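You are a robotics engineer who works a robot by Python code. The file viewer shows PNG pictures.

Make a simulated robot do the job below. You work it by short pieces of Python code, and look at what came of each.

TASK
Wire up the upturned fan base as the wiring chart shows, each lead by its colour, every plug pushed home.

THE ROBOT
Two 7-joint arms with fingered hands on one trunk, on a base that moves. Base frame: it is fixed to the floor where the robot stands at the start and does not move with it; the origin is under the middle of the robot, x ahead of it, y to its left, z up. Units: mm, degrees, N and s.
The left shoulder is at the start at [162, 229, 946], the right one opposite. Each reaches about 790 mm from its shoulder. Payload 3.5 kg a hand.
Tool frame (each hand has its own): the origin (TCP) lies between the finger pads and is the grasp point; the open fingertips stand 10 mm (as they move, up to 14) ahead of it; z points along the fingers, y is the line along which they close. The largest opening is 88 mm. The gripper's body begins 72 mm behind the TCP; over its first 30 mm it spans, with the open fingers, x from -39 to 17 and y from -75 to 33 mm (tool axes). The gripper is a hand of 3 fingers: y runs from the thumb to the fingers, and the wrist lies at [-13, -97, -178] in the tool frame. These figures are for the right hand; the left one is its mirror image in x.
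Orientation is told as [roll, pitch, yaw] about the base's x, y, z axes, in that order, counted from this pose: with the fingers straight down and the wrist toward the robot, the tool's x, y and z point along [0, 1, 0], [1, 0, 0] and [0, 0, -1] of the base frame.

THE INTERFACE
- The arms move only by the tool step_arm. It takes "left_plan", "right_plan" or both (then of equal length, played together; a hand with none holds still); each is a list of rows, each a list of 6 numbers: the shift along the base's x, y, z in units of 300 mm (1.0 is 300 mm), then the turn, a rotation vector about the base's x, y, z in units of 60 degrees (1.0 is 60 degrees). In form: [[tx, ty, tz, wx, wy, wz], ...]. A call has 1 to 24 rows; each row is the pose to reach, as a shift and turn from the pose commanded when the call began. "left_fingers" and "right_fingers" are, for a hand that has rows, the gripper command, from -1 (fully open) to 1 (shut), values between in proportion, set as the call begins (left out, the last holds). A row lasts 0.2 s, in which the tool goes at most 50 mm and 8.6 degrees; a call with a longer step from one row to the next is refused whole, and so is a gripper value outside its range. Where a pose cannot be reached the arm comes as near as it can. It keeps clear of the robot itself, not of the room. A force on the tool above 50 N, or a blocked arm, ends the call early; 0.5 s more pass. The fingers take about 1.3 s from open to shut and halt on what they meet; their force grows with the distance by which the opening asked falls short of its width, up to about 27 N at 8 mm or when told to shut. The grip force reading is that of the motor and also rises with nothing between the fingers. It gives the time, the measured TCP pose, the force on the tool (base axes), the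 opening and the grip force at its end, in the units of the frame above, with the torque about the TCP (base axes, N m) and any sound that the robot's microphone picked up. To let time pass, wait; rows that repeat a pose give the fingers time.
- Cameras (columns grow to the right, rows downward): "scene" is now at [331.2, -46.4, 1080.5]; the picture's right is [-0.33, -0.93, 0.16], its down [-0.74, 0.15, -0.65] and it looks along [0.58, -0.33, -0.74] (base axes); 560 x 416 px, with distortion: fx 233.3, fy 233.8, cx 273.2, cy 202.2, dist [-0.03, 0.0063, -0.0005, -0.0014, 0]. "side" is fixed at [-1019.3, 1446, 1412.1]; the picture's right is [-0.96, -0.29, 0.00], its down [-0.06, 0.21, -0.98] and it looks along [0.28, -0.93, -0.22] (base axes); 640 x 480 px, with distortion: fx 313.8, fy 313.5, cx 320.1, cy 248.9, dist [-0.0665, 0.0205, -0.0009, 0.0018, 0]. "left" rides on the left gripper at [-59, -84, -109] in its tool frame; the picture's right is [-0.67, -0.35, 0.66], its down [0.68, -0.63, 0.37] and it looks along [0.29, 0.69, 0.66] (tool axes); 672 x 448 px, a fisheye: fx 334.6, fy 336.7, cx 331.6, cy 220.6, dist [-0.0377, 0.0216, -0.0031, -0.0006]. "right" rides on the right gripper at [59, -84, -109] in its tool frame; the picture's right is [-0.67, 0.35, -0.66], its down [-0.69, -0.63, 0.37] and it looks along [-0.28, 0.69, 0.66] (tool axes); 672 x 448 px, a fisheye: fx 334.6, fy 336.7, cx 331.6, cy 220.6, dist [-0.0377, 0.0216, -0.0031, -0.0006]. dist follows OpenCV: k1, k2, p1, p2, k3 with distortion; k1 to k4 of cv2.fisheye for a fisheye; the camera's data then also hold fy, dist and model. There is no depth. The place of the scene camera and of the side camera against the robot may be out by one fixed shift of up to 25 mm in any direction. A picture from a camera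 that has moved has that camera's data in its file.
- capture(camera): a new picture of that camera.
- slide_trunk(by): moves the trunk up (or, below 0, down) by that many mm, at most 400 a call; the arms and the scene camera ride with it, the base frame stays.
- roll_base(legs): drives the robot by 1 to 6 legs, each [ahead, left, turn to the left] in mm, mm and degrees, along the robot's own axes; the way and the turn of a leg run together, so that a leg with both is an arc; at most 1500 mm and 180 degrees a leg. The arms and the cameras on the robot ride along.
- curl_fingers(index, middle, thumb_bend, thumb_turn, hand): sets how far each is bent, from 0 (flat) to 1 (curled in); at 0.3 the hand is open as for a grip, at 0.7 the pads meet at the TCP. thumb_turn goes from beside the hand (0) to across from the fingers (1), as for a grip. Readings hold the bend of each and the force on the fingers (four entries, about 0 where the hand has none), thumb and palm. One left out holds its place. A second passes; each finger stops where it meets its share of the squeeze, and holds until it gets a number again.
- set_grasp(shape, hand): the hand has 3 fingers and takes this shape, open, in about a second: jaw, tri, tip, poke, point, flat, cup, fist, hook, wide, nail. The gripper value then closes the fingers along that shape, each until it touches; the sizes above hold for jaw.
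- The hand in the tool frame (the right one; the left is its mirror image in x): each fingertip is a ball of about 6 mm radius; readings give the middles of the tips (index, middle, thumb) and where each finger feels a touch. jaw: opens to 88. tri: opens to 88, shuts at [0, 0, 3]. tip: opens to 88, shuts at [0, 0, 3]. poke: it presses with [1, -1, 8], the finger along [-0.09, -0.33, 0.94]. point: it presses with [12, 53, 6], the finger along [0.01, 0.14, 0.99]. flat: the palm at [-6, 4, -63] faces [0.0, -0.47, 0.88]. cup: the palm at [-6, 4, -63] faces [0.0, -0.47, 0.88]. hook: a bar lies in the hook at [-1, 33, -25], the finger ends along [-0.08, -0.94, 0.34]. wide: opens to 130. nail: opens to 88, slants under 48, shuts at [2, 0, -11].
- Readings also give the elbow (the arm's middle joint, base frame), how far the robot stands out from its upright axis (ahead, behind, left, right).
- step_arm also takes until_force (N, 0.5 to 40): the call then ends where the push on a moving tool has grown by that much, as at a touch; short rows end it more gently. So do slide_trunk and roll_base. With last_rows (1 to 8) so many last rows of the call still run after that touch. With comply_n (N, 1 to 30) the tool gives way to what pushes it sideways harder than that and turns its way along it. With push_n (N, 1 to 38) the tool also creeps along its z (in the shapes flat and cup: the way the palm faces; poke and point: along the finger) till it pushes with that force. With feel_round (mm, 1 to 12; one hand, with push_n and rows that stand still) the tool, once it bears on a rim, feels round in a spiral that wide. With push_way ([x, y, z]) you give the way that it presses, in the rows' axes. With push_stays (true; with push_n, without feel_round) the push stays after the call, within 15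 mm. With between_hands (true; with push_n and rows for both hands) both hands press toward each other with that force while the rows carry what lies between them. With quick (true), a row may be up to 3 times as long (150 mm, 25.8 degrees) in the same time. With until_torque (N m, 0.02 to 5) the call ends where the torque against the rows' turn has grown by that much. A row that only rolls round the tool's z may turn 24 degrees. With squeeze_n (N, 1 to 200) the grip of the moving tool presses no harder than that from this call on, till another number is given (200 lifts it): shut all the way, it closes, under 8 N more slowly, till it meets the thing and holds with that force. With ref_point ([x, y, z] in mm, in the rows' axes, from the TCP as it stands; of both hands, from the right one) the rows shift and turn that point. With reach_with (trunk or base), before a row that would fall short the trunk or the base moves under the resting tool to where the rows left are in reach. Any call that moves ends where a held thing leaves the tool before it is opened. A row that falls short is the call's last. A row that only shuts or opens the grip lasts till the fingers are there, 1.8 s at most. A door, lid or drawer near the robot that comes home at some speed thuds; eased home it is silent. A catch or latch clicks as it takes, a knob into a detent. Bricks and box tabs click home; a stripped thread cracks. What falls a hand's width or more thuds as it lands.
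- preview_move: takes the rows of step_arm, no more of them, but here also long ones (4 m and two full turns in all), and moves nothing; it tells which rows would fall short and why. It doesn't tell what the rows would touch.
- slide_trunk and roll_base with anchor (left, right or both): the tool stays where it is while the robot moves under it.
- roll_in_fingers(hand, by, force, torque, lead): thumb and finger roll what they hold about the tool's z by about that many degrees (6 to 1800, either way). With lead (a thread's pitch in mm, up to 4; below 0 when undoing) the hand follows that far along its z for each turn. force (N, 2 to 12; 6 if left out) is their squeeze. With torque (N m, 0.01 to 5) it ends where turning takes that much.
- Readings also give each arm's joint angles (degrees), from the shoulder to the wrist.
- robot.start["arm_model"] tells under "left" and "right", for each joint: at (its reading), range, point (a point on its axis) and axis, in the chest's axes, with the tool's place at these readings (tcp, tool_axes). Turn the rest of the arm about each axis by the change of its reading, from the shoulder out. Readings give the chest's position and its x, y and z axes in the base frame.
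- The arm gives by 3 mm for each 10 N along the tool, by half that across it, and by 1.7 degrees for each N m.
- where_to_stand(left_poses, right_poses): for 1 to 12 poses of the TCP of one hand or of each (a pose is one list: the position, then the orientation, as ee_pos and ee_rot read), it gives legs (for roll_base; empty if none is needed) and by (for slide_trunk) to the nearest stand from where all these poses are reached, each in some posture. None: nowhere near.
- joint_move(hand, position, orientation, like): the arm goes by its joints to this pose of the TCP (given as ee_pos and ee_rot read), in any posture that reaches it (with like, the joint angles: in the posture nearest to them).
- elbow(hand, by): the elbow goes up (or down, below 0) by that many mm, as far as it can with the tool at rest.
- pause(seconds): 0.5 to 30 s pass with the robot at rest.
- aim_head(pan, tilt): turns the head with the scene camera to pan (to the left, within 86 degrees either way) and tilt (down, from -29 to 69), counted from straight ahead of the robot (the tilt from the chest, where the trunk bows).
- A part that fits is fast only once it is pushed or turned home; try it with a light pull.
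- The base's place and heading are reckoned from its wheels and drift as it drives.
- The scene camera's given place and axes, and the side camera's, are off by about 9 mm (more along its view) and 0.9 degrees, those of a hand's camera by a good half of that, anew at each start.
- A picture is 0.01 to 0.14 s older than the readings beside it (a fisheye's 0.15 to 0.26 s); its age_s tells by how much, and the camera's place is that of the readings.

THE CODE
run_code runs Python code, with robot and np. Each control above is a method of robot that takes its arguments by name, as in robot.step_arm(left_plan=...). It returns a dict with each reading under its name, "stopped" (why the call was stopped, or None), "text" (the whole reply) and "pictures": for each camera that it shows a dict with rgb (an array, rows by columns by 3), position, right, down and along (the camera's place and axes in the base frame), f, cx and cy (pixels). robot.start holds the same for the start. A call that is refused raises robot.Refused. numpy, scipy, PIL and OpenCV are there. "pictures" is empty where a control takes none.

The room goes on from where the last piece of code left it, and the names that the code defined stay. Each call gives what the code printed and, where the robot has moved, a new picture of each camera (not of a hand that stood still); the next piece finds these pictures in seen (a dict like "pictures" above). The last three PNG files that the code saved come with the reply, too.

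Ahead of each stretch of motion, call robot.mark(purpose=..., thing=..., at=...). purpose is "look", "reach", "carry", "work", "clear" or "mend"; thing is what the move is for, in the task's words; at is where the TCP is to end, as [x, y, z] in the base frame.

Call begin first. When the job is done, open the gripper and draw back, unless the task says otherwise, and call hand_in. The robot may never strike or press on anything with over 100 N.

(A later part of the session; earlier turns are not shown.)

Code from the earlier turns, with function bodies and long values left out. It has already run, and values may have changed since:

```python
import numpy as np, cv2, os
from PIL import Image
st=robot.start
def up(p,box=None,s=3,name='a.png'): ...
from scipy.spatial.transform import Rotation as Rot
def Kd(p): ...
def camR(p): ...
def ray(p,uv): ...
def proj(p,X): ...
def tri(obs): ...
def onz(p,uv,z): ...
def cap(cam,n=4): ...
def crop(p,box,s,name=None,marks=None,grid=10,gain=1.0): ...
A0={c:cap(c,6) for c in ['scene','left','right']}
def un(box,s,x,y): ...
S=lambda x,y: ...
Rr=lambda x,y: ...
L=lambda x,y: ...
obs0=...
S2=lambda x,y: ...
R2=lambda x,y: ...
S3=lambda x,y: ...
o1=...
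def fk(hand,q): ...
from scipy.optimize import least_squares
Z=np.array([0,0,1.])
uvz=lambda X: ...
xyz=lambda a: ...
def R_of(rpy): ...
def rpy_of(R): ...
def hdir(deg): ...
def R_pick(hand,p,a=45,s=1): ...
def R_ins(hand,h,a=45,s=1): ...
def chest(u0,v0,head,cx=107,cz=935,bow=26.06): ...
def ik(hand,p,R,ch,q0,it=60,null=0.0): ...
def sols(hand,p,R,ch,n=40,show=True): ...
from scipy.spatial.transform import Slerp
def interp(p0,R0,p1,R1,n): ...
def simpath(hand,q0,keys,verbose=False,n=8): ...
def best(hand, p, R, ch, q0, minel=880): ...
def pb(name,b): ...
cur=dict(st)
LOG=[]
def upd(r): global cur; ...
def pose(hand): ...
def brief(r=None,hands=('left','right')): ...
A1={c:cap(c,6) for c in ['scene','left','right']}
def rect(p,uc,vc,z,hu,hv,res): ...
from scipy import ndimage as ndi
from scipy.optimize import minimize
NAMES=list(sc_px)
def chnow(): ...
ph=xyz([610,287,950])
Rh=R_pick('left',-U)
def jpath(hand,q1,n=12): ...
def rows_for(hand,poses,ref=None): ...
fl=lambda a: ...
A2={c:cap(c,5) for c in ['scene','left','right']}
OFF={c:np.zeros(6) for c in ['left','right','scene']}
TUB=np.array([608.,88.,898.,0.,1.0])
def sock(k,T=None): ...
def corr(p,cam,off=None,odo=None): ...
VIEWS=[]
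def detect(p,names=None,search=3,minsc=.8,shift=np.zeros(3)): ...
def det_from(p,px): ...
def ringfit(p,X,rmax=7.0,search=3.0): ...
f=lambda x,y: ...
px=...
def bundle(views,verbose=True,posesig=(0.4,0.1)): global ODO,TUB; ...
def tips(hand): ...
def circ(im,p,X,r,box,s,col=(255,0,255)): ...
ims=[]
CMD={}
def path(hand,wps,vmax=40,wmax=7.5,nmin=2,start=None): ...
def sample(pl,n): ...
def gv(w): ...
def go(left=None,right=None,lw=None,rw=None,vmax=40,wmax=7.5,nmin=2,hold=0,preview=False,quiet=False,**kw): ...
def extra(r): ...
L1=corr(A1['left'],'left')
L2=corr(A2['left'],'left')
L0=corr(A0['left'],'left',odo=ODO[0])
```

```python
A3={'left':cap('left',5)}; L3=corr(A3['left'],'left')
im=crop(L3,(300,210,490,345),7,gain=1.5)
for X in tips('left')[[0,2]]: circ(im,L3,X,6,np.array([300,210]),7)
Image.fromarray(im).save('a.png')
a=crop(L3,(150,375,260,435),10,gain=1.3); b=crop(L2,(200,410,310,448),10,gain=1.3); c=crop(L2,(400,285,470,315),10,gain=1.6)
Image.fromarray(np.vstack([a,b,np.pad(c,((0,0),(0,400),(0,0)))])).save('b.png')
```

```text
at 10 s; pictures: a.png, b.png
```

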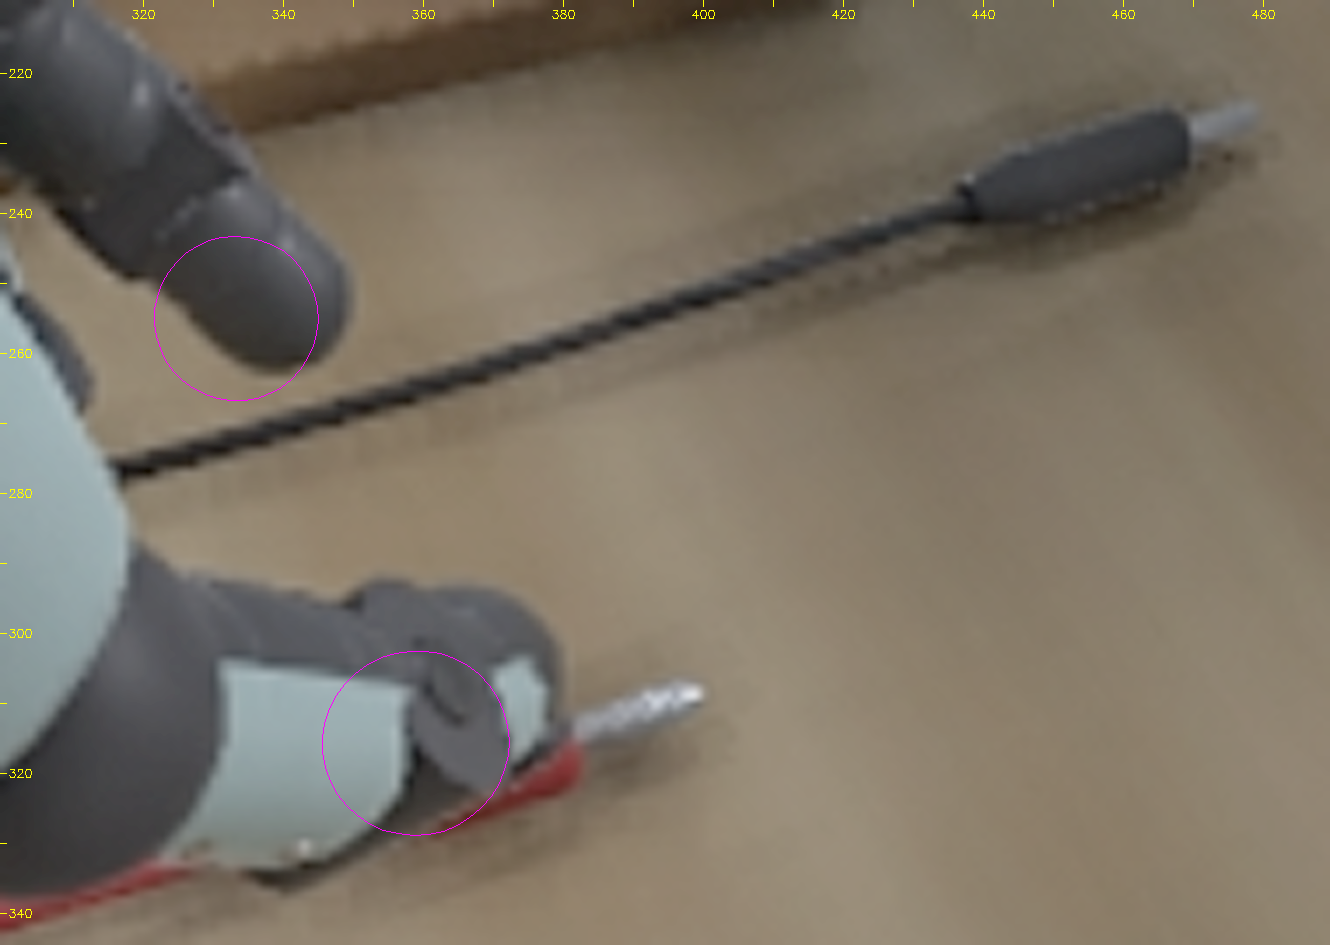

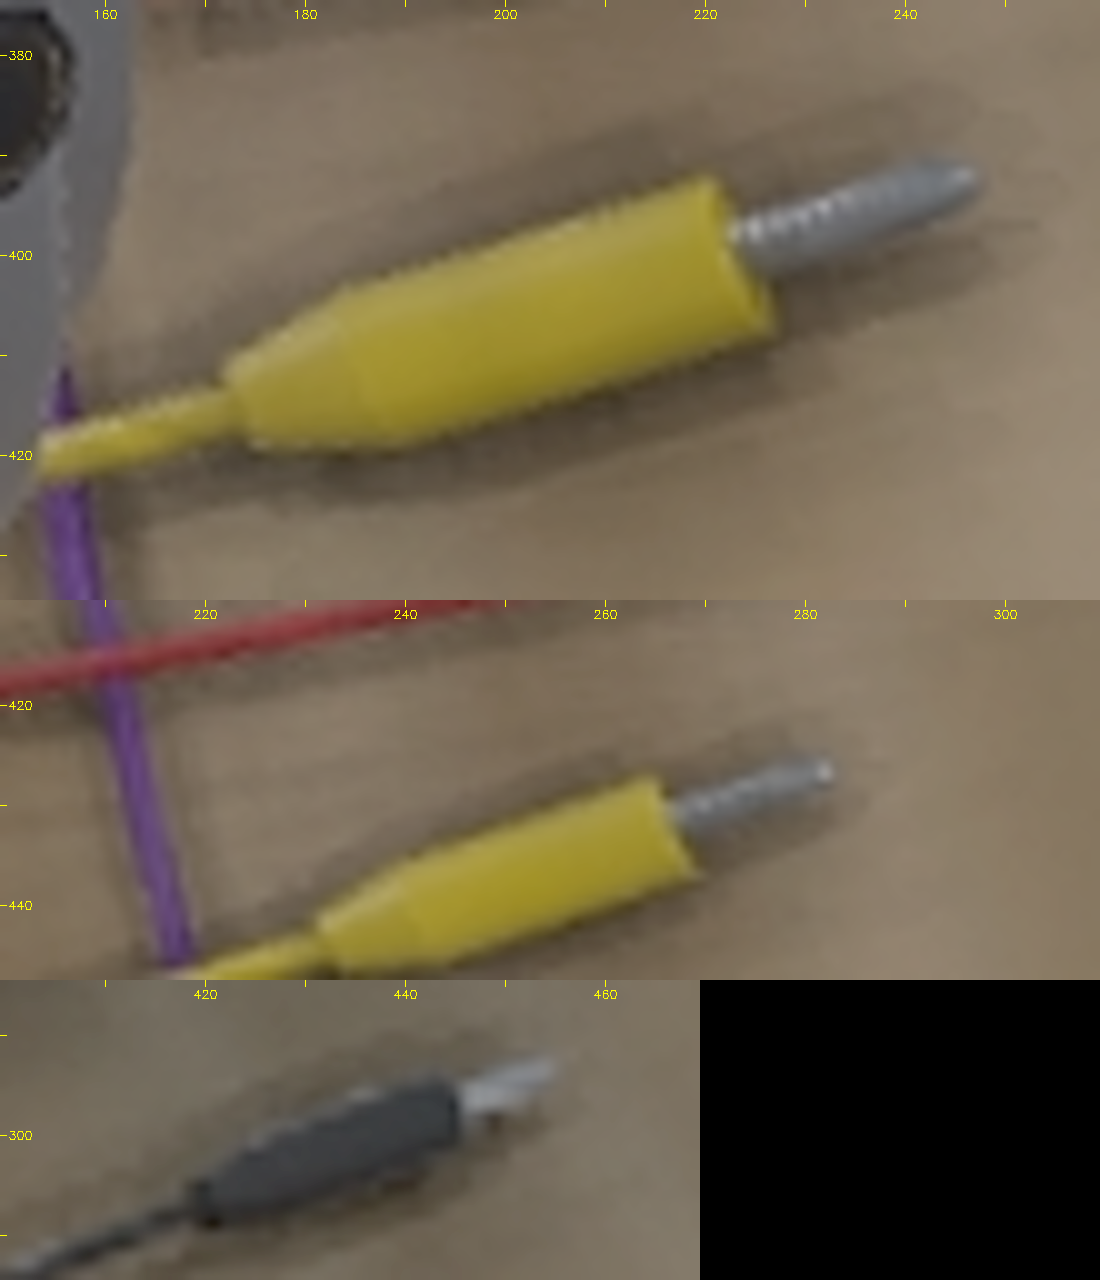

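```python
FREE={}  # name -> list of (cam,pic,stance,uv)
TOOL=[]  # (cam, cam-frame point (uncorrected), uv, sigma, pic)
def addtool(hand,p,X,uv,sig=0.8): TOOL.append((hand,p,np.array(X),np.array(uv,float),sig))
def bundle(views=None,verbose=True,posesig=(0.4,0.1),usetool=True):
    global TUB,ODO,FP
    views=views or VIEWS
    cams=['left','right','scene']; stances=sorted({v[2] for v in views}); last=stances[-1]
    pics=[]
    def pid(c,p):
        raw=p.get('raw',p)
        for i,(c2,p2) in enumerate(pics):
            if p2 is raw: return i
        pics.append((c,raw)); return len(pics)-1
    vi=[pid(v[0],v[1]) for v in views]; fi={k:[pid(o[0],o[1]) for o in ob] for k,ob in FREE.items()}
    nv=len(pics); nf=len(FREE)
    def unpack(x):
        off={c:x[6*i:6*i+6] for i,c in enumerate(cams)}; T=x[18:23]
        odo={s:x[23+3*i:26+3*i] for i,s in enumerate(stances[:-1])}; odo[last]=None
        k=23+3*(len(stances)-1); return off,T,odo,x[k:k+6*nv].reshape(nv,6),x[k+6*nv:].reshape(nf,3)
    def res(x,rep=False):
        off,T,odo,dv,F=unpack(x); out=[]; cache={}
        def Q(i,s):
            if i not in cache: cache[i]=corr(pics[i][1],pics[i][0],off[pics[i][0]]+dv[i],odo[s])
            return cache[i]
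        SK={k:sock(k,T) for k in NAMES}
        for (c,p,s,d),i in zip(views,vi):
            if not d: continue
            r=proj(Q(i,s),np.array([SK[k] for k in d]))-np.array(list(d.values())); out.append(r.ravel()/0.25)
            if rep: print('  ',c,s,len(d),'rms px %.2f'%np.sqrt((r**2).mean()),'pose dev',dv[i].round(2))
        for (k,ob),X in zip(FREE.items(),F):
            r=np.array([proj(Q(i,o[2]),X)-o[3] for o,i in zip(ob,fi[k])]); out.append(r.ravel()/0.5)
            if rep: print('  ',k,uvz(X).round(1),np.abs(r).max(1).round(1))
        for h,p,X,uv,sig in TOOL:
            r=proj(corr(p,h,off[h]),X)-uv
            if usetool: out.append(r/sig)
            if rep: print('   tool',h,r.round(1))
        for c in cams: out.append(off[c]/(np.array([3,3,5,.4,.4,.4]) if c!='scene' else np.array([15,15,15,.7,.7,.7])))
        for s in stances[:-1]: out.append(odo[s]/np.array([6,6,.5]))
        out.append([(T[4]-1)/0.002]); out.append((dv/np.array([posesig[0]]*3+[posesig[1]]*3)).ravel())
        return np.concatenate(out)
    F0=[tri([(corr(o[1],o[0]),o[3]) for o in ob])[0] for ob in FREE.values()]
    x0=np.r_[OFF['left'],OFF['right'],OFF['scene'],TUB,np.zeros(3*(len(stances)-1)),np.zeros(6*nv),np.ravel(F0)]
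    o=least_squares(res,x0,loss='soft_l1',f_scale=2,x_scale='jac',max_nfev=25)
    off,T,odo,dv,F=unpack(o.x); cov=np.linalg.inv(o.jac.T@o.jac); sd=np.sqrt(np.diag(cov))
    for c in cams: OFF[c]=off[c].copy()
    TUB=T.copy(); ODO=odo; FP=dict(zip(FREE,F))
    if verbose:
        res(o.x,verbose>1)
        for i,c in enumerate(cams): print(c,off[c].round(2),'sd',sd[6*i:6*i+6].round(2))
        print('TUB',T.round(2).tolist(),'sd',sd[18:23].round(2),'odo',odo)
fa=lambda x,y:un((300,210),7,x,y); fb=lambda x,y:un((150,375),10,x,y); fc=lambda x,y:un((200,410),10,x,y-600); fd=lambda x,y:un((400,285),10,x,y-980)
FREE['yel_tip']=[('left',L3,1,fb(984,178)),('left',L2,1,fc(836,769)),('left',L0,0,o1['yel_n_tip']['left']),('right',A0['right'],0,o1['yel_n_tip']['right'])]
FREE['yel_front']=[('left',L3,1,fb(745,252)),('left',L2,1,fc(676,826)),('left',L0,0,o1['yel_n_front']['left'])]
FREE['yel_back']=[('left',L3,1,fb(236,405)),('left',L2,1,fc(322,944)),('left',L0,0,o1['yel_n_back']['left'])]
FREE['blk_tip']=[('left',L3,1,fa(1260,111)),('left',L2,1,fd(559,1067)),('left',L0,0,o1['blk_n_tip']['left']),('right',A0['right'],0,o1['blk_n_tip']['right']),('scene',A0['scene'],0,o1['blk_n_tip']['scene'])]
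FREE['red_tip']=[('left',L3,1,fa(706,690)),('left',L0,0,o1['red_n_tip']['left']),('right',A0['right'],0,o1['red_n_tip']['right']),('scene',A0['scene'],0,o1['red_n_tip']['scene'])]
def blob(p,uv,r=4,bright=True):
    x,y=int(round(uv[0])),int(round(uv[1])); im=p['rgb'][y-r:y+r+1,x-r:x+r+1].astype(float)[...,2]
    w=np.clip(im-(np.median(im)+.4*(im.max()-np.median(im))),0,None); yy,xx=np.mgrid[-r:r+1,-r:r+1]
    return np.array([x+(w*xx).sum()/w.sum(),y+(w*yy).sum()/w.sum()])
FREE['scr_nl']=[('left',L3,1,blob(L3,(404,191),7)),('left',L2,1,blob(L2,(395.5,264),7)),('left',L1,1,blob(L1,(655,357),6)),('left',L0,0,obs0['scr_nl']['left']),('right',A0['right'],0,obs0['scr_nl']['right']),('scene',A0['scene'],0,obs0['scr_nl']['scene'])]
T3=tips('left')
addtool('left',L3,T3[0],(338,251)); addtool('left',L3,T3[2],(366,306.5))
bundle(verbose=2,usetool=False)
```

```text
scene 0 15 rms px 0.15 pose dev [-0.07  0.07 -0.18  0.02 -0.02  0.02]
   left 0 6 rms px 0.06 pose dev [-0.1   0.03 -0.13  0.02 -0.    0.01]
   right 0 18 rms px 0.05 pose dev [ 0.43 -0.11 -0.01  0.06  0.15  0.03]
   scene 1 18 rms px 0.16 pose dev [-0.02 -0.03  0.12 -0.01  0.01 -0.01]
   scene 1 18 rms px 0.16 pose dev [ 0.09 -0.04  0.06 -0.    0.01 -0.01]
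   right 1 18 rms px 0.09 pose dev [-0.61 -0.04  0.58 -0.03 -0.05 -0.01]
   right 1 18 rms px 0.06 pose dev [ 0.13  0.21 -0.57 -0.04 -0.09 -0.03]
   left 1 2 rms px 0.05 pose dev [-0.03 -0.25  0.    0.05 -0.01 -0.07]
   left 1 16 rms px 0.08 pose dev [-0.03  0.23  0.39 -0.08 -0.08  0.06]
   yel_tip [662.9 310.3 805.2] [0.1 0.2 0.4 0.3]
   yel_front [676.3 312.2 806.9] [0.1 0.2 0.1]
   yel_back [706.6 315.5 806.3] [0.1 0.2 0.1]
   blk_tip [463.5 243.3 805.3] [0.3 0.8 0.4 0.5 0.2]
   red_tip [563.7 287.2 805.6] [0.4 0.3 0.9 0.5]
   scr_nl [509.2 191.3 813.3] [0.3 0.3 0.1 0.5 0.4 0.6]
   tool left [-3.5  3.8]
   tool left [-5.7  9. ]
left [-0.97  2.58 -9.93  0.03 -0.4  -0.4 ] sd [1.27 1.97 1.23 0.12 0.18 0.15]
right [ 1.44  2.58 -0.71 -0.12 -0.1  -0.06] sd [2.27 1.33 1.47 0.18 0.14 0.15]
scene [ 0.89  7.22  7.33  0.32 -0.2  -0.21] sd [1.15 2.24 1.34 0.1  0.16 0.16]
TUB [604.44, 85.33, 900.91, 0.35, 1.0] sd [1.3  1.06 2.22 0.2  0.  ] odo {0: array([-1.29592831,  2.44339244, -0.02238058]), 1: None}
at 10 s; pictures: none, as the robot has not moved
```

```python
TOOL.pop(); TOOL[0]=TOOL[0][:4]+(1.0,)
addtool('right',A2['right'],(lambda p,R:p+R@np.array([5.1,49.1,2.1]))(np.array(cur['right_ee_pos']),R_of(cur['right_ee_rot'])),(349,206),1.5)
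FREE['red_back']=[('left',L2,1,(339,382.5)),('left',L1,1,(555,352)),('left',L0,0,o1['red_n_back']['left'])]
bundle()
for k,X in FP.items(): print(k,uvz(X).round(1))
tp=FP['red_tip']; bk=FP['red_back']; pd=tp-bk; pd[2]=0; print(np.linalg.norm(pd)); pd/=np.linalg.norm(pd)
G=tp-pd*30; G[2]=808
Rg=R_pick('left',pd); print(uvz(G),uvz(pd))
def tcp_for(G,R): return G-R@np.array([0,0,3.2])
robot.mark(purpose='reach',thing='red lead, near plug',at=fl(tcp_for(G,Rg)))
r=go(left=[(tcp_for(G+Z*9,Rg),Rg)],nmin=3)
r=go(left=[(tcp_for(G-Z*5,Rg),Rg)],vmax=2,until_force=2.0); extra(r)
print(uvz(tips('left')).round(1),cur['left_finger forces'])
```

```text
left [-1.34  4.1  -9.78  0.02 -0.61 -0.59] sd [0.65 0.6  0.73 0.11 0.15 0.13]
right [ 1.38  1.82  1.17  0.05 -0.17 -0.2 ] sd [0.83 0.79 1.21 0.18 0.13 0.13]
scene [ 0.12  6.66  9.06  0.36 -0.35 -0.37] sd [0.71 0.83 0.98 0.1  0.14 0.14]
TUB [606.15, 85.89, 899.79, 0.59, 1.0] sd [0.78 0.57 0.81 0.17 0.  ] odo {0: array([-1.64656110e+00,  8.72870964e-01, -1.63145591e-03]), 1: None}
yel_tip [663.6 311.4 804.4]
yel_front [676.9 313.5 806.6]
yel_back [706.9 316.9 806.2]
blk_tip [464.4 243.3 804.1]
red_tip [564.6 287.8 804.4]
scr_nl [510.5 191.7 812.1]
red_back [607.9 287.6 803.1]
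43.32669792667963
[594.57333517 287.67335654 808.        ] [-0.99999467  0.00326499  0.        ]
left uvz [597.3 286.8 817.8] rot [-45.2, -0.2, -113.0] F [0.5 1.2 1.3] w 28.3 gf 0.1 q [107.  78. -80. 100. -58. 101. 113.] el [508. 566. 971.]
STOPPED: stopped in row 8 (left hand): the force on the tool changed by as much as was asked; the commanded pose now lies on the row's line, as far along as the tool got
left uvz [596.6 285.4 809.7] rot [-45.2, -0.2, -113.0] F [-0.1  0.1 -0.2] w 23.5 gf 8.8 q [106.  78. -80. 100. -58. 100. 113.] el [510. 568. 969.]
left joints allow a turn about the tool's z of: [70.0, -50.0]
stopped in row 8 (left hand): the force on the tool changed by as much as was asked; the commanded pose now lies on the row's line, as far along as the tool got
[[595.3 273.4 809.4]
 [632.6 288.9 834. ]
 [595.1 295.6 810.2]] [0.0, 0.0, 0.1, 0.0, 0.1, 0.0]
at 13 s; pictures: scene, left, side
```

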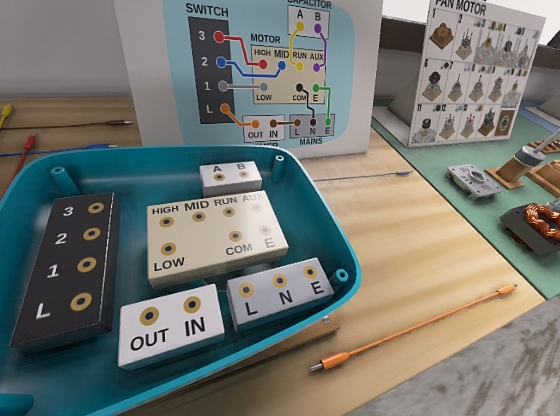

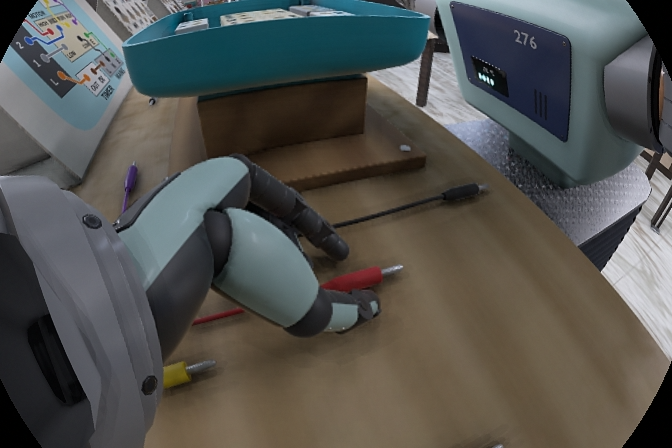

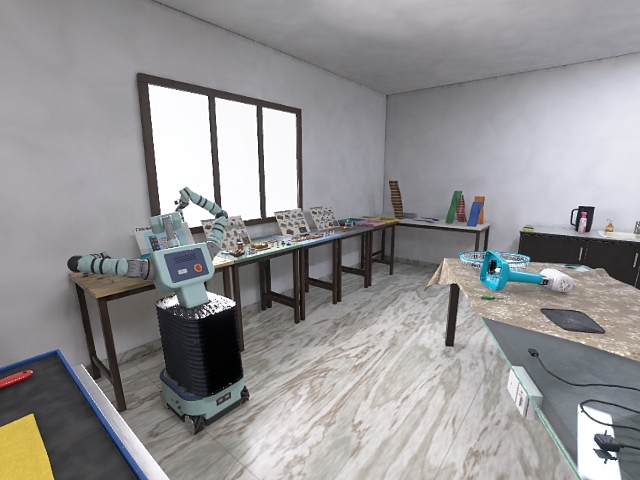

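```python
print(r['text']); print(LOG[-2])
A4={'left':cap('left',4)}; L4=corr(A4['left'],'left')
box=(280,210,430,345)
im=crop(L4,box,7,gain=1.5)
for X in tips('left')[[0,2]]: circ(im,L4,X,6,np.array(box[:2]+box[:2])[:2],7)
Image.fromarray(im).save('a.png')
```

```text
time_s: 13.0
left_ee_pos: [660.7, 29.6, 809.7]
left_ee_rot: [-45.2, -0.2, -113.0]
left_force: [-0.1, 0.1, -0.2]
left_ft_torque: [0.01, -0.02, 0.02]
left_grip_width: 23.5
left_grip_force: 8.8
left_shape: tip
left_bend: [0.67, 0.95, 0.62, 1.0]
left_finger forces: [0.0, 0.0, 0.1, 0.0, 0.1, 0.0]
left_fingertips: [[-0.7, 12.0, 1.2], [8.1, -3.4, -42.7], [-1.5, -10.2, 0.7]]
left_joint angles: [106.1, 77.7, -80.1, 100.2, -57.8, 99.9, 112.6]
left_elbow: [691.5, 323.4, 969.1]
right_ee_pos: [489.7, -272.5, 1133.3]
right_ee_rot: [0.0, 0.1, -22.7]
right_force: [-0.3, 0.8, 0.7]
right_ft_torque: [-0.04, -0.02, 0.01]
right_grip_width: 87.4
right_grip_force: 0.0
right_shape: jaw
right_bend: [0.3, 0.3, 0.3, 0.97]
right_finger forces: [0.0, 0.0, 0.0, 0.0, 0.1, 0.0]
right_fingertips: [[5.1, 49.1, 2.1], [-8.6, 50.0, 3.2], [0.1, -50.2, 0.6]]
right_joint angles: [168.4, 78.4, -70.9, 106.5, -125.9, 145.7, -170.0]
right_elbow: [272.5, -447.8, 1147.2]
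left joints allow a turn about the tool's z of: [70.0, -50.0]
trunk travel left (down, up): [-38.0, 417.0]
robot x, y, heading: [175.5, 45.1, -22.8]
stands out: [648.0, 248.0, 527.0, 488.0]
chest position: [272.8, 4.5, 931.7]
chest axes: [[0.8272, -0.346, -0.4427], [0.3858, 0.9226, -0.0002], [0.4085, -0.1706, 0.8967]]
head pan, tilt: [-21.5, 24.1]
stopped in row 8 (left hand): the force on the tool changed by as much as was asked; the commanded pose now lies on the row's line, as far along as the tool got
time_s: 10.8
left_ee_pos: [661.9, 30.6, 817.8]
left_ee_rot: [-45.2, -0.2, -113.0]
left_force: [0.9, 0.9, 1.3]
left_ft_torque: [0.01, -0.04, 0.02]
left_grip_width: 28.3
left_grip_force: 0.1
left_shape: tip
left_bend: [0.58, 0.93, 0.58, 1.0]
left_finger forces: [0.0, 0.0, 0.0, 0.1, 0.1, 0.0]
left_fingertips: [[-1.3, 18.7, 2.1], [7.3, -2.4, -38.7], [-0.3, -20.8, 1.9]]
left_joint angles: [107.1, 78.0, -79.9, 100.0, -57.6, 101.0, 112.8]
left_elbow: [688.9, 322.4, 971.4]
right_ee_pos: [489.5, -272.4, 1133.4]
right_ee_rot: [0.0, 0.1, -22.7]
right_force: [0.7, 0.4, 0.1]
right_ft_torque: [-0.02, -0.02, 0.0]
right_grip_width: 87.4
right_grip_force: 0.1
right_shape: jaw
right_bend: [0.3, 0.3, 0.3, 0.97]
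right_finger forces: [0.1, 0.0, 0.0, 0.0, 0.1, 0.0]
right_fingertips: [[5.1, 49.1, 2.1], [-8.6, 50.0, 3.2], [0.1, -50.2, 0.6]]
right_joint angles: [168.4, 78.4, -70.9, 106.5, -125.9, 145.7, -170.0]
right_elbow: [272.5, -447.8, 1147.2]
left joints allow a turn about the tool's z of: [60.0, -50.0]
trunk travel left (down, up): [-39.0, 415.0]
robot x, y, heading: [175.5, 45.1, -22.8]
stands out: [649.0, 248.0, 527.0, 488.0]
chest position: [272.7, 4.5, 931.8]
chest axes: [[0.8273, -0.3461, -0.4425], [0.3858, 0.9226, -0.0002], [0.4083, -0.1706, 0.8968]]
head pan, tilt: [-21.5, 24.1]
at 13 s; pictures: a.png
```

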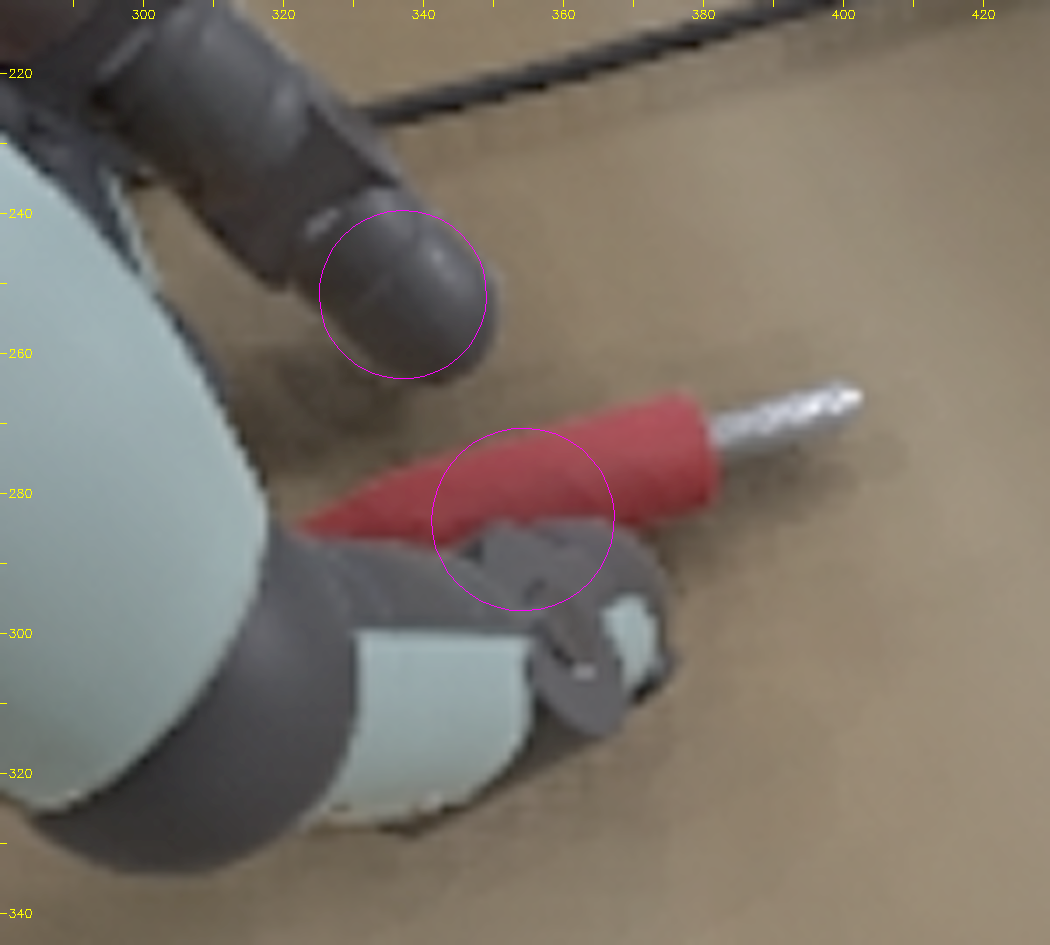

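```python
r=upd(robot.pause(seconds=0.5))
print('\n'.join(l for l in r['text'].split('\n') if l.startswith('left')))
p,R=pose('left')
for t in ([-1.2,18.3,3.3],[-.7,12,1.2],[.7,-19,3.3],[-1.5,-10.2,.7],[0,0,3]): print(t,proj(L4,p+R@np.array(t)).round(1))
L4b=corr(cap('left',3),'left')
im=crop(L4b,box,7,gain=1.5)
for X in tips('left')[[0,2]]: circ(im,L4b,X,6,np.array(box[:2]),7)
Image.fromarray(im).save('a.png')
```

```text
left_ee_pos: [661.3, 29.5, 810.2]
left_ee_rot: [-45.2, -0.2, -113.0]
left_force: [-0.2, -0.8, 1.2]
left_mean force: [-0.19, -0.78, 1.12]
left_ft_torque: [0.03, 0.0, 0.01]
left_grip_width: 24.1
left_grip_force: 0.1
left_shape: tip
left_bend: [0.58, 0.93, 0.6, 1.0]
left_finger forces: [0.1, 0.1, 0.0, 0.0, 1.5, 0.0]
left_fingertips: [[-0.4, 18.6, 2.9], [7.0, -2.9, -40.4], [-1.2, -19.1, 3.4]]
left_touch: [-, -, [3.7, -21.1, 10.6]]
left_joint angles: [106.1, 77.7, -80.1, 100.2, -57.8, 99.9, 112.6]
left_elbow: [687.9, 322.0, 968.0]
[-1.2, 18.3, 3.3] [335.2 243.5]
[-0.7, 12, 1.2] [336.1 251.4]
[0.7, -19, 3.3] [360.6 302.6]
[-1.5, -10.2, 0.7] [353.2 283.7]
[0, 0, 3] [346.1 270.8]
at 14 s; pictures: scene, side, a.png
```

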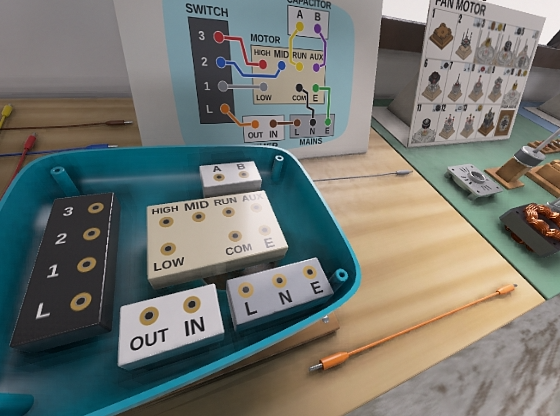

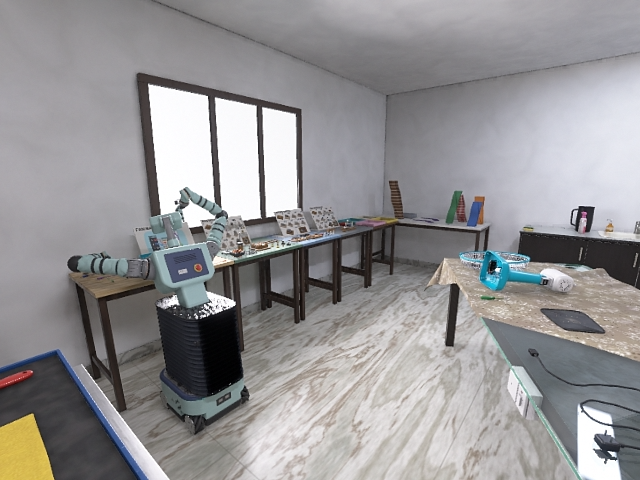

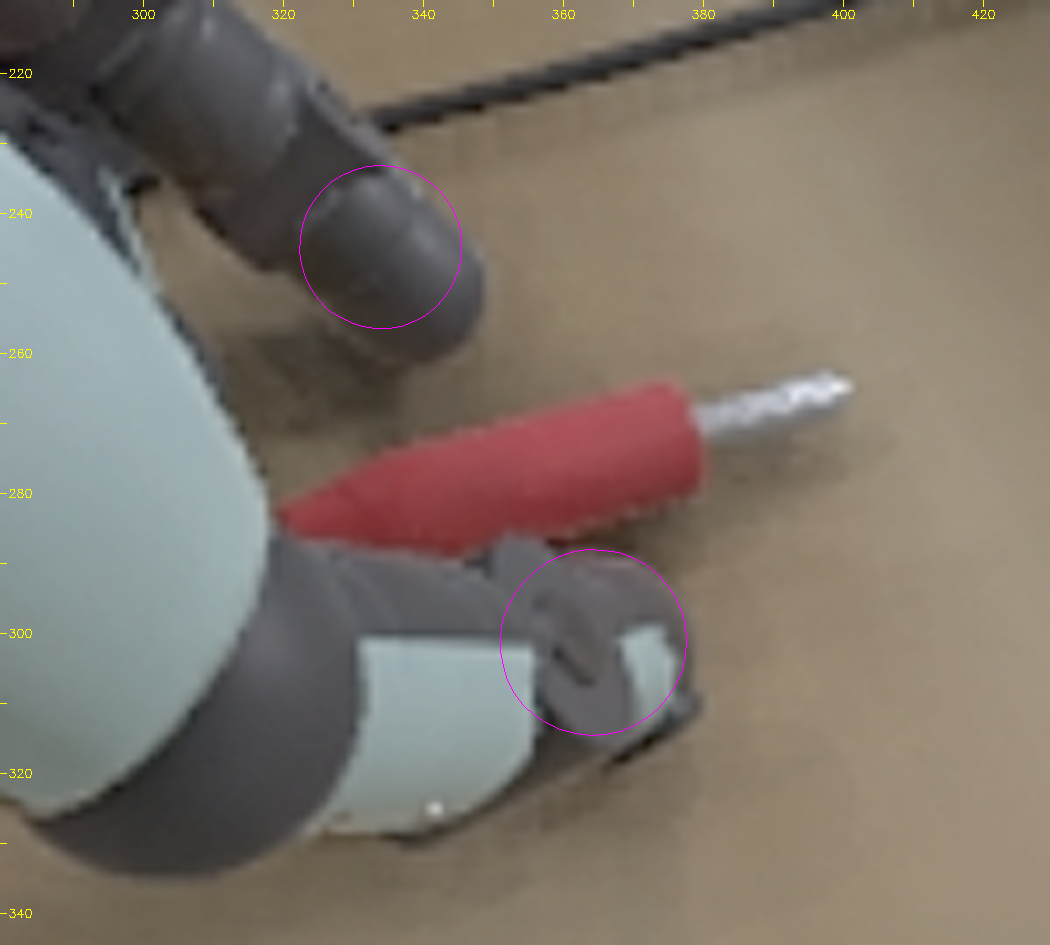

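```python
MOUNT={}
for h in ['left','right']:
    p=np.array(st[h+'_ee_pos']); R=R_of(st[h+'_ee_rot']); c=st['pictures'][h]
    MOUNT[h]=(R.T@(c['position']-p),R.T@camR(c)); print(h,MOUNT[h][0].round(2),MOUNT[h][1].round(4))
def toolpose(p,h):
    raw=p.get('raw',p); R=camR(raw)@MOUNT[h][1].T; return raw['position']-R@MOUNT[h][0],R
for n,p in dict(A0=A0['left'],A1=A1['left'],L2=L2,L3=L3,L4=L4,L4b=L4b,seen=seen.get('left',L4)).items():
    a,R=toolpose(p,'left'); print(n,uvz(a).round(2),rpy_of(R).round(2))
print(uvz(pose('left')[0]))
for l in LOG: print([x for x in l.split('\n') if x.startswith('left_ee')])
```

```text
left [ -60.21  -84.59 -110.41] [[-0.6713  0.6842  0.2849]
 [-0.3465 -0.6295  0.6955]
 [ 0.6552  0.3682  0.6596]]
right [  58.5   -85.79 -108.35] [[-0.6697 -0.6863 -0.2838]
 [ 0.3499 -0.6286  0.6945]
 [-0.6551  0.3658  0.6611]]
A0 [ 402.06  405.65 1126.4 ] [ 0.1  0.2 -0. ]
A1 [ 669.4   330.63 1124.76] [  0.07   0.21 -22.75]
L2 [610.2  285.36 949.14] [-4.5120e+01 -7.0000e-02 -1.1308e+02]
L3 [602.78 283.23 849.56] [-4.5110e+01 -9.0000e-02 -1.1315e+02]
L4 [596.98 286.2  808.43] [-4.4950e+01 -7.0000e-02 -1.1314e+02]
L4b [597.13 285.9  808.89] [-4.4960e+01 -4.0000e-02 -1.1313e+02]
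seen [597.13 285.9  808.89] [-4.4960e+01 -4.0000e-02 -1.1313e+02]
[597.2032913  285.54538845 810.2       ]
['left_ee_pos: [667.9, 28.0, 849.6]', 'left_ee_rot: [-45.2, -0.2, -113.0]']
['left_ee_pos: [661.9, 30.6, 817.8]', 'left_ee_rot: [-45.2, -0.2, -113.0]']
['left_ee_pos: [660.7, 29.6, 809.7]', 'left_ee_rot: [-45.2, -0.2, -113.0]']
at 14 s; pictures: none, as the robot has not moved
```

```python
Mx=np.diag([-1,1,1.])
Rr_=(MOUNT['right'][1]+Mx@MOUNT['left'][1]@Mx)/2; u_,_,vt_=np.linalg.svd(Rr_); Rr_=u_@vt_
MOUNT={'right':(np.array([59,-84.4,-109.]),Rr_),'left':(np.array([-59,-84.4,-109.]),Mx@Rr_@Mx)}
def t2w(p,h,t):
    a,R=toolpose(p,h); return a+np.array(t)@R.T
def w2t(p,h,X):
    a,R=toolpose(p,h); return (np.array(X)-a)@R
TOOL.clear()
addtool('left',L4b,t2w(L4b,'left',[-0.4,18.6,2.9]),(337.3,250),1.2)
addtool('left',L3,t2w(L3,'left',[-1.2,18.3,3.3]),(338,251),1.2)
addtool('left',L2,t2w(L2,'left',[-0.5,48.9,2.0]),(316.3,211),1.2)
addtool('right',A2['right'],t2w(A2['right'],'right',[5.1,49.1,2.1]),(349,206),1.2)
addtool('right',A2['right'],t2w(A2['right'],'right',[-8.6,50,3.2]),(364.5,224),1.2)
ff=lambda x,y:un((280,210),7,x,y)
FREE['red_tip'].append(('left',L4b,1,ff(853,384)))
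FREE['scr_nl'].append(('left',L4b,1,blob(L4b,(405,147),7)))
bundle(verbose=2,posesig=(0.7,0.1))
L4b=corr(L4b,'left'); print(proj(L4b,t2w(L4b,'left',[[0,0,3],[-1.2,-19.1,3.4],[3.7,-21.1,10.6]])))
print('tool',uvz(toolpose(L4b,'left')[0]),'touch',uvz(t2w(L4b,'left',[3.7,-21.1,10.6])))
```

```text
scene 0 15 rms px 0.15 pose dev [-0.29  0.25 -0.46  0.02 -0.02  0.02]
   left 0 6 rms px 0.07 pose dev [ 0.28  0.12  0.2  -0.04  0.02  0.01]
   right 0 18 rms px 0.04 pose dev [ 1.1  -0.24 -0.11  0.05  0.09  0.03]
   scene 1 18 rms px 0.16 pose dev [ 0.07 -0.11  0.27 -0.01  0.01 -0.01]
   scene 1 18 rms px 0.16 pose dev [ 0.21 -0.13  0.2  -0.    0.01 -0.01]
   right 1 18 rms px 0.06 pose dev [-0.41  0.06  0.86 -0.04 -0.01 -0.01]
   right 1 18 rms px 0.05 pose dev [ 0.54  0.41 -0.8  -0.02 -0.02 -0.02]
   left 1 2 rms px 0.08 pose dev [ 0.01 -0.7  -0.03  0.14 -0.01 -0.03]
   left 1 16 rms px 0.08 pose dev [ 0.18  0.95  0.52 -0.11 -0.04  0.01]
   yel_tip [664.2 310.2 806.7] [0.1 0.2 0.2 0.3]
   yel_front [677.5 312.2 808.8] [0.1 0.1 0. ]
   yel_back [707.5 315.5 808.4] [0.1 0.2 0.1]
   blk_tip [465.5 243.1 806.3] [0.4 0.6 0.2 0.5 0.2]
   red_tip [565.5 286.9 806.8] [0.6 0.6 0.8 0.5 0.3]
   scr_nl [511.  191.5 814.2] [0.5 0.5 0.3 0.5 0.4 0.4 0.4]
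   red_back [608.6 286.8 805.4] [0.5 1.9 0.6]
   tool left [-1.8 -0.4]
   tool left [-0.7 -1.8]
   tool left [0.2 1.5]
   tool right [-0.6  0.3]
   tool right [-0.9 -0.6]
left [ -2.42   1.82 -10.15   0.08  -0.51  -0.38] sd [0.58 0.53 0.83 0.12 0.15 0.12]
right [ 1.03  1.2   0.44 -0.07 -0.08 -0.04] sd [0.68 0.68 1.26 0.17 0.13 0.12]
scene [-0.08  5.61  8.06  0.32 -0.21 -0.21] sd [0.8  0.81 1.05 0.1  0.14 0.13]
TUB [606.18, 85.57, 901.63, 0.35, 1.0] sd [0.7  0.59 0.81 0.16 0.  ] odo {0: array([-0.75988416,  0.95537902, -0.02334854]), 1: None}
[[348.4221246  276.77320877]
 [366.40986721 306.37477417]
 [369.57389988 318.65055513]]
tool [597.3679504  286.02257324 810.75417838] touch [592.50112121 307.11832152 800.62780795]
at 14 s; pictures: none, as the robot has not moved
```

```python
def hinfo(h): print({k[len(h)+1:]:cur.get(k) for k in (h+'_grip_width',h+'_grip_force',h+'_finger forces',h+'_fingertips',h+'_touch')})
def upd(r):
    for k in [k for k in cur if k.endswith('_touch') and k[:-6]+'_ee_pos' in r]: cur.pop(k)
    for k,v in r.items():
        if k!='pictures': cur[k]=v
    return r
robot.mark(purpose='reach',thing='red lead, near plug',at=fl(pose('left')[0]))
r=upd(robot.step_arm(left_plan=[[0]*6],left_fingers=1,squeeze_n=14)); brief(r,['left']); hinfo('left'); extra(r)
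L5=corr(cap('left',3),'left'); crop(L5,box,7,'a.png',gain=1.5)
```

```text
left uvz [597.4 286.1 810.2] rot [-45.2, -0.2, -113.0] F [0.4 0.3 2.8] w 0.1 gf 7.6 q [106.  78. -80. 100. -58. 100. 113.] el [507. 565. 968.]
{'grip_width': 0.1, 'grip_force': 7.6, 'finger forces': [1.8, 0.0, 0.0, 0.0, 3.2, 0.0], 'fingertips': [[-0.7, 7.7, 4.2], [7.0, -2.9, -40.4], [-1.0, -9.8, 4.9]], 'touch': [[0.1, 3.9, 4.8], None, [2.5, -7.6, 6.9]]}
left joints allow a turn about the tool's z of: [70.0, -50.0]
at 15 s; pictures: scene, left, side, a.png
```

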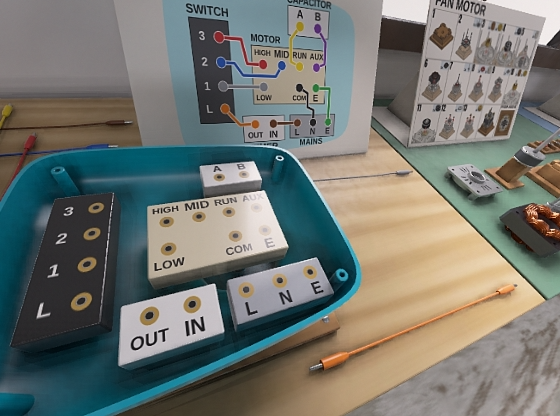

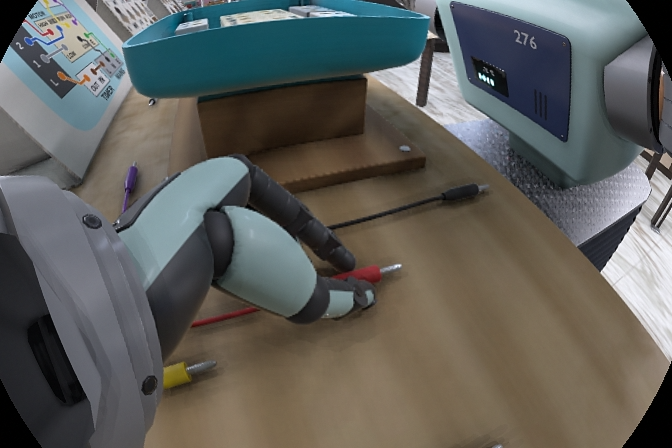

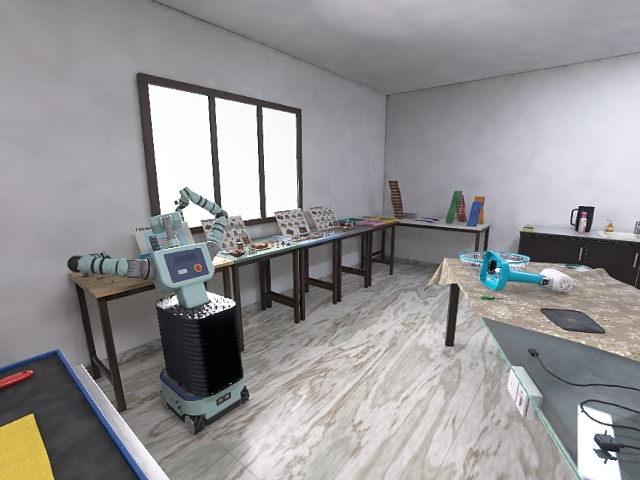

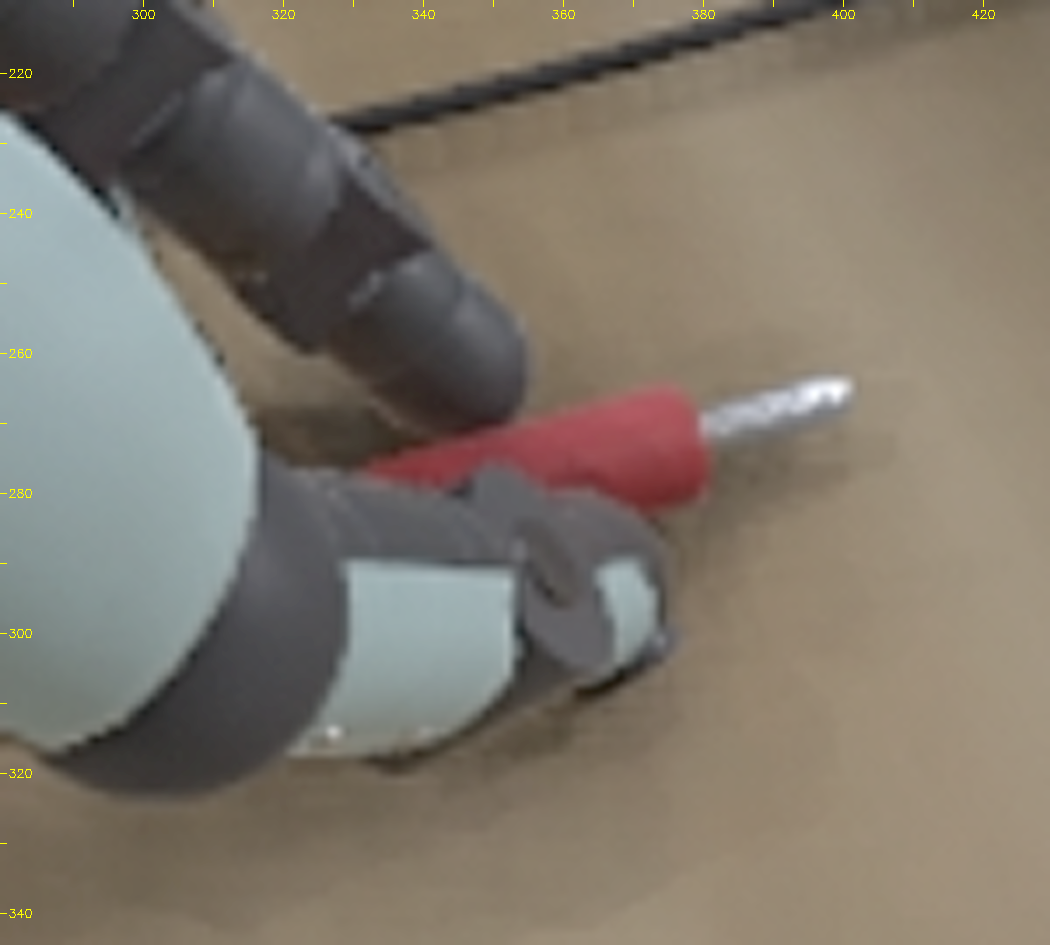

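```python
robot.mark(purpose='carry',thing='red lead',at=fl(xyz([600,287,1150])))
p,R=pose('left')
r=go(left=[(p+Z*40,Rg)],vmax=8); hinfo('left'); extra(r)
L5=corr(cap('left',3),'left'); crop(L5,box,7,'a.png',gain=1.5)
```

```text
left uvz [597.7 287.4 848.6] rot [-45.0, 0.3, -113.4] F [-0.3 -0.7  0.1] w 0.1 gf 14.5 q [110.  79. -78. 100. -58. 105. 114.] el [510. 565. 982.]
{'grip_width': 0.1, 'grip_force': 14.5, 'finger forces': [0.0, 0.0, 0.1, 0.0, 0.0, 0.0], 'fingertips': [[-2.2, 2.2, 2.8], [7.2, -2.5, -41.0], [1.0, -5.2, 3.1]], 'touch': None}
left joints allow a turn about the tool's z of: [60.0, -50.0]
at 17 s; pictures: scene, left, side, a.png
```

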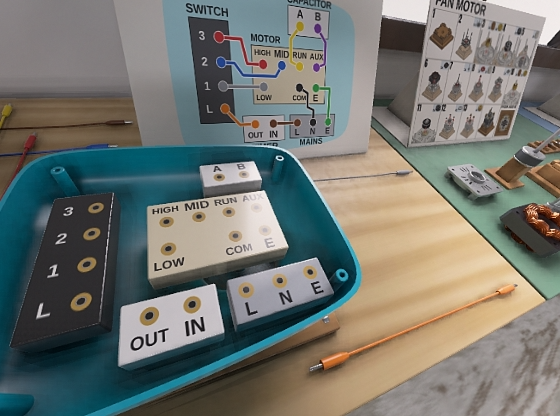

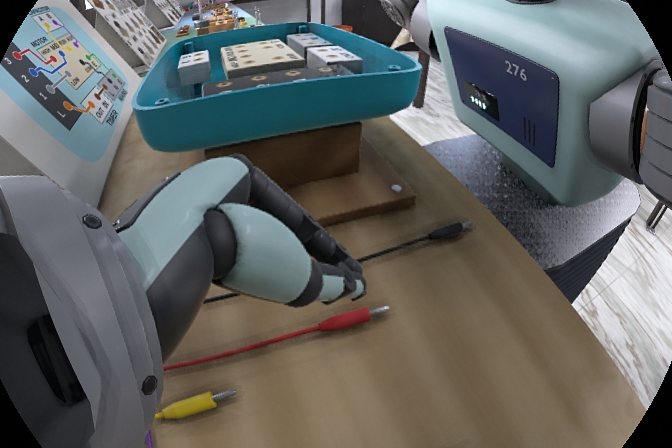

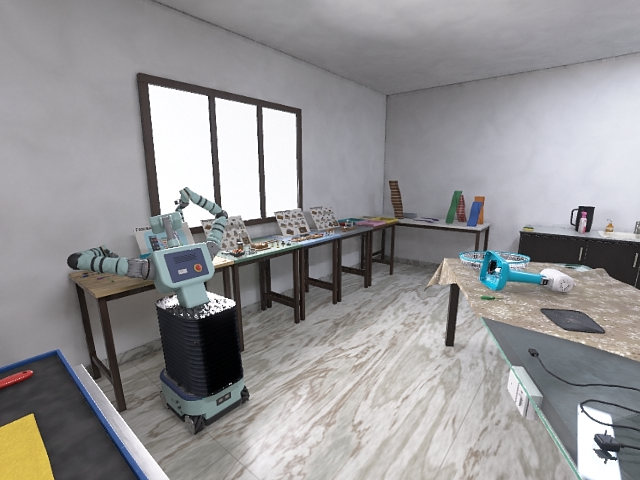

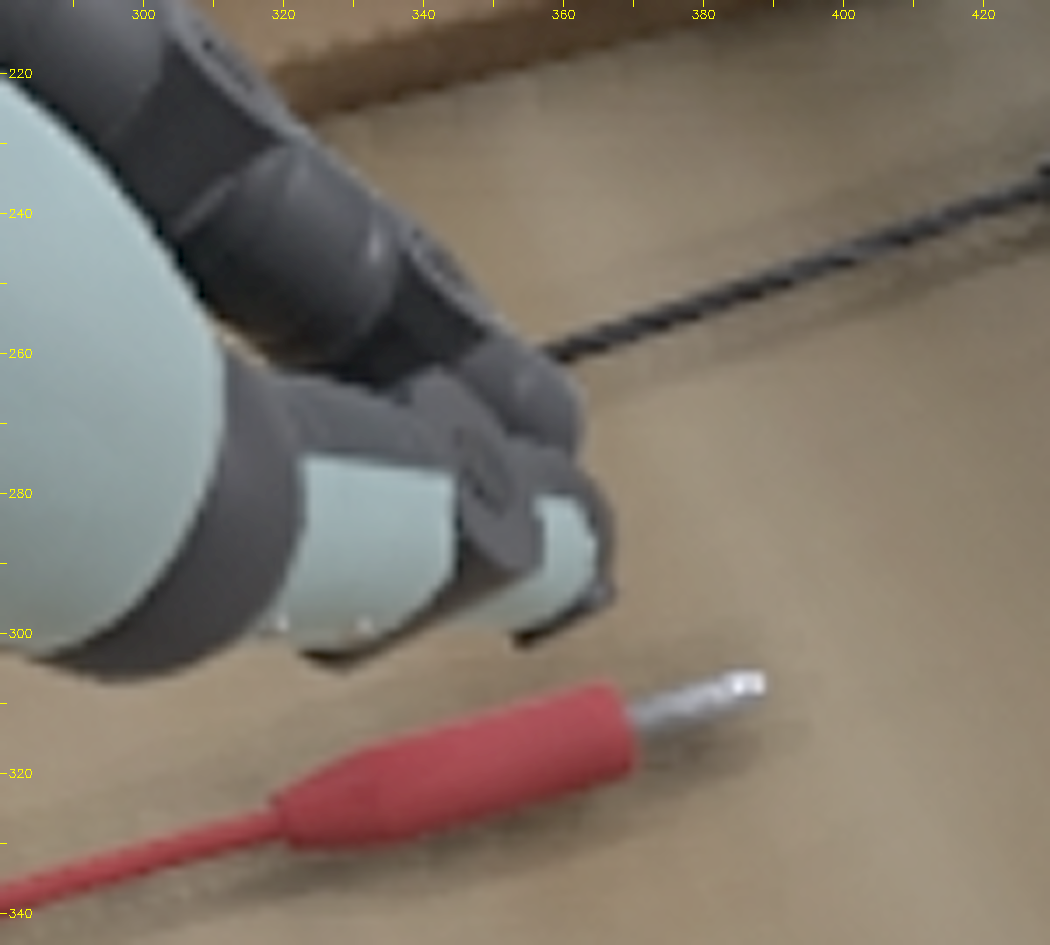

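```python
robot.mark(purpose='mend',thing='red lead, near plug',at=fl(xyz([598,287,810])))
r=upd(robot.set_grasp(shape='nail',hand='left')); hinfo('left')
p,R=pose('left')
r=go(left=[(p-Z*12,Rg)],lw=20,nmin=6,hold=1); hinfo('left'); print(cur['left_bend'])
L5=corr(cap('left',3),'left'); box=(260,190,420,345)
im=crop(L5,box,7,gain=1.5)
for X in t2w(L5,'left',np.array(cur['left_fingertips'])[[0,2]]): circ(im,L5,X,6,np.array(box[:2]),7)
Image.fromarray(im).save('a.png')
```

```text
{'grip_width': 79.7, 'grip_force': 0.0, 'finger forces': [0.0, 0.0, 0.0, 0.0, 0.0, 0.1], 'fingertips': [[-0.1, 46.4, 2.5], [7.2, -2.7, -39.9], [-0.4, -47.3, 1.4]], 'touch': None}
left uvz [597.4 288.  835.4] rot [-45.0, 0.3, -113.4] F [ 0.7 -0.  -0.2] w 21.2 gf 4.0 q [108.  78. -79. 100. -58. 103. 114.] el [511. 568. 980.]
{'grip_width': 21.2, 'grip_force': 4.0, 'finger forces': [0.0, 0.0, 0.0, 0.0, 0.0, 0.1], 'fingertips': [[-1.5, 14.6, -10.8], [7.2, -2.7, -39.9], [-1.5, -16.6, -12.1]], 'touch': None}
[0.72, 0.93, 0.5, 1.0]
at 20 s; pictures: scene, left, side, a.png
```

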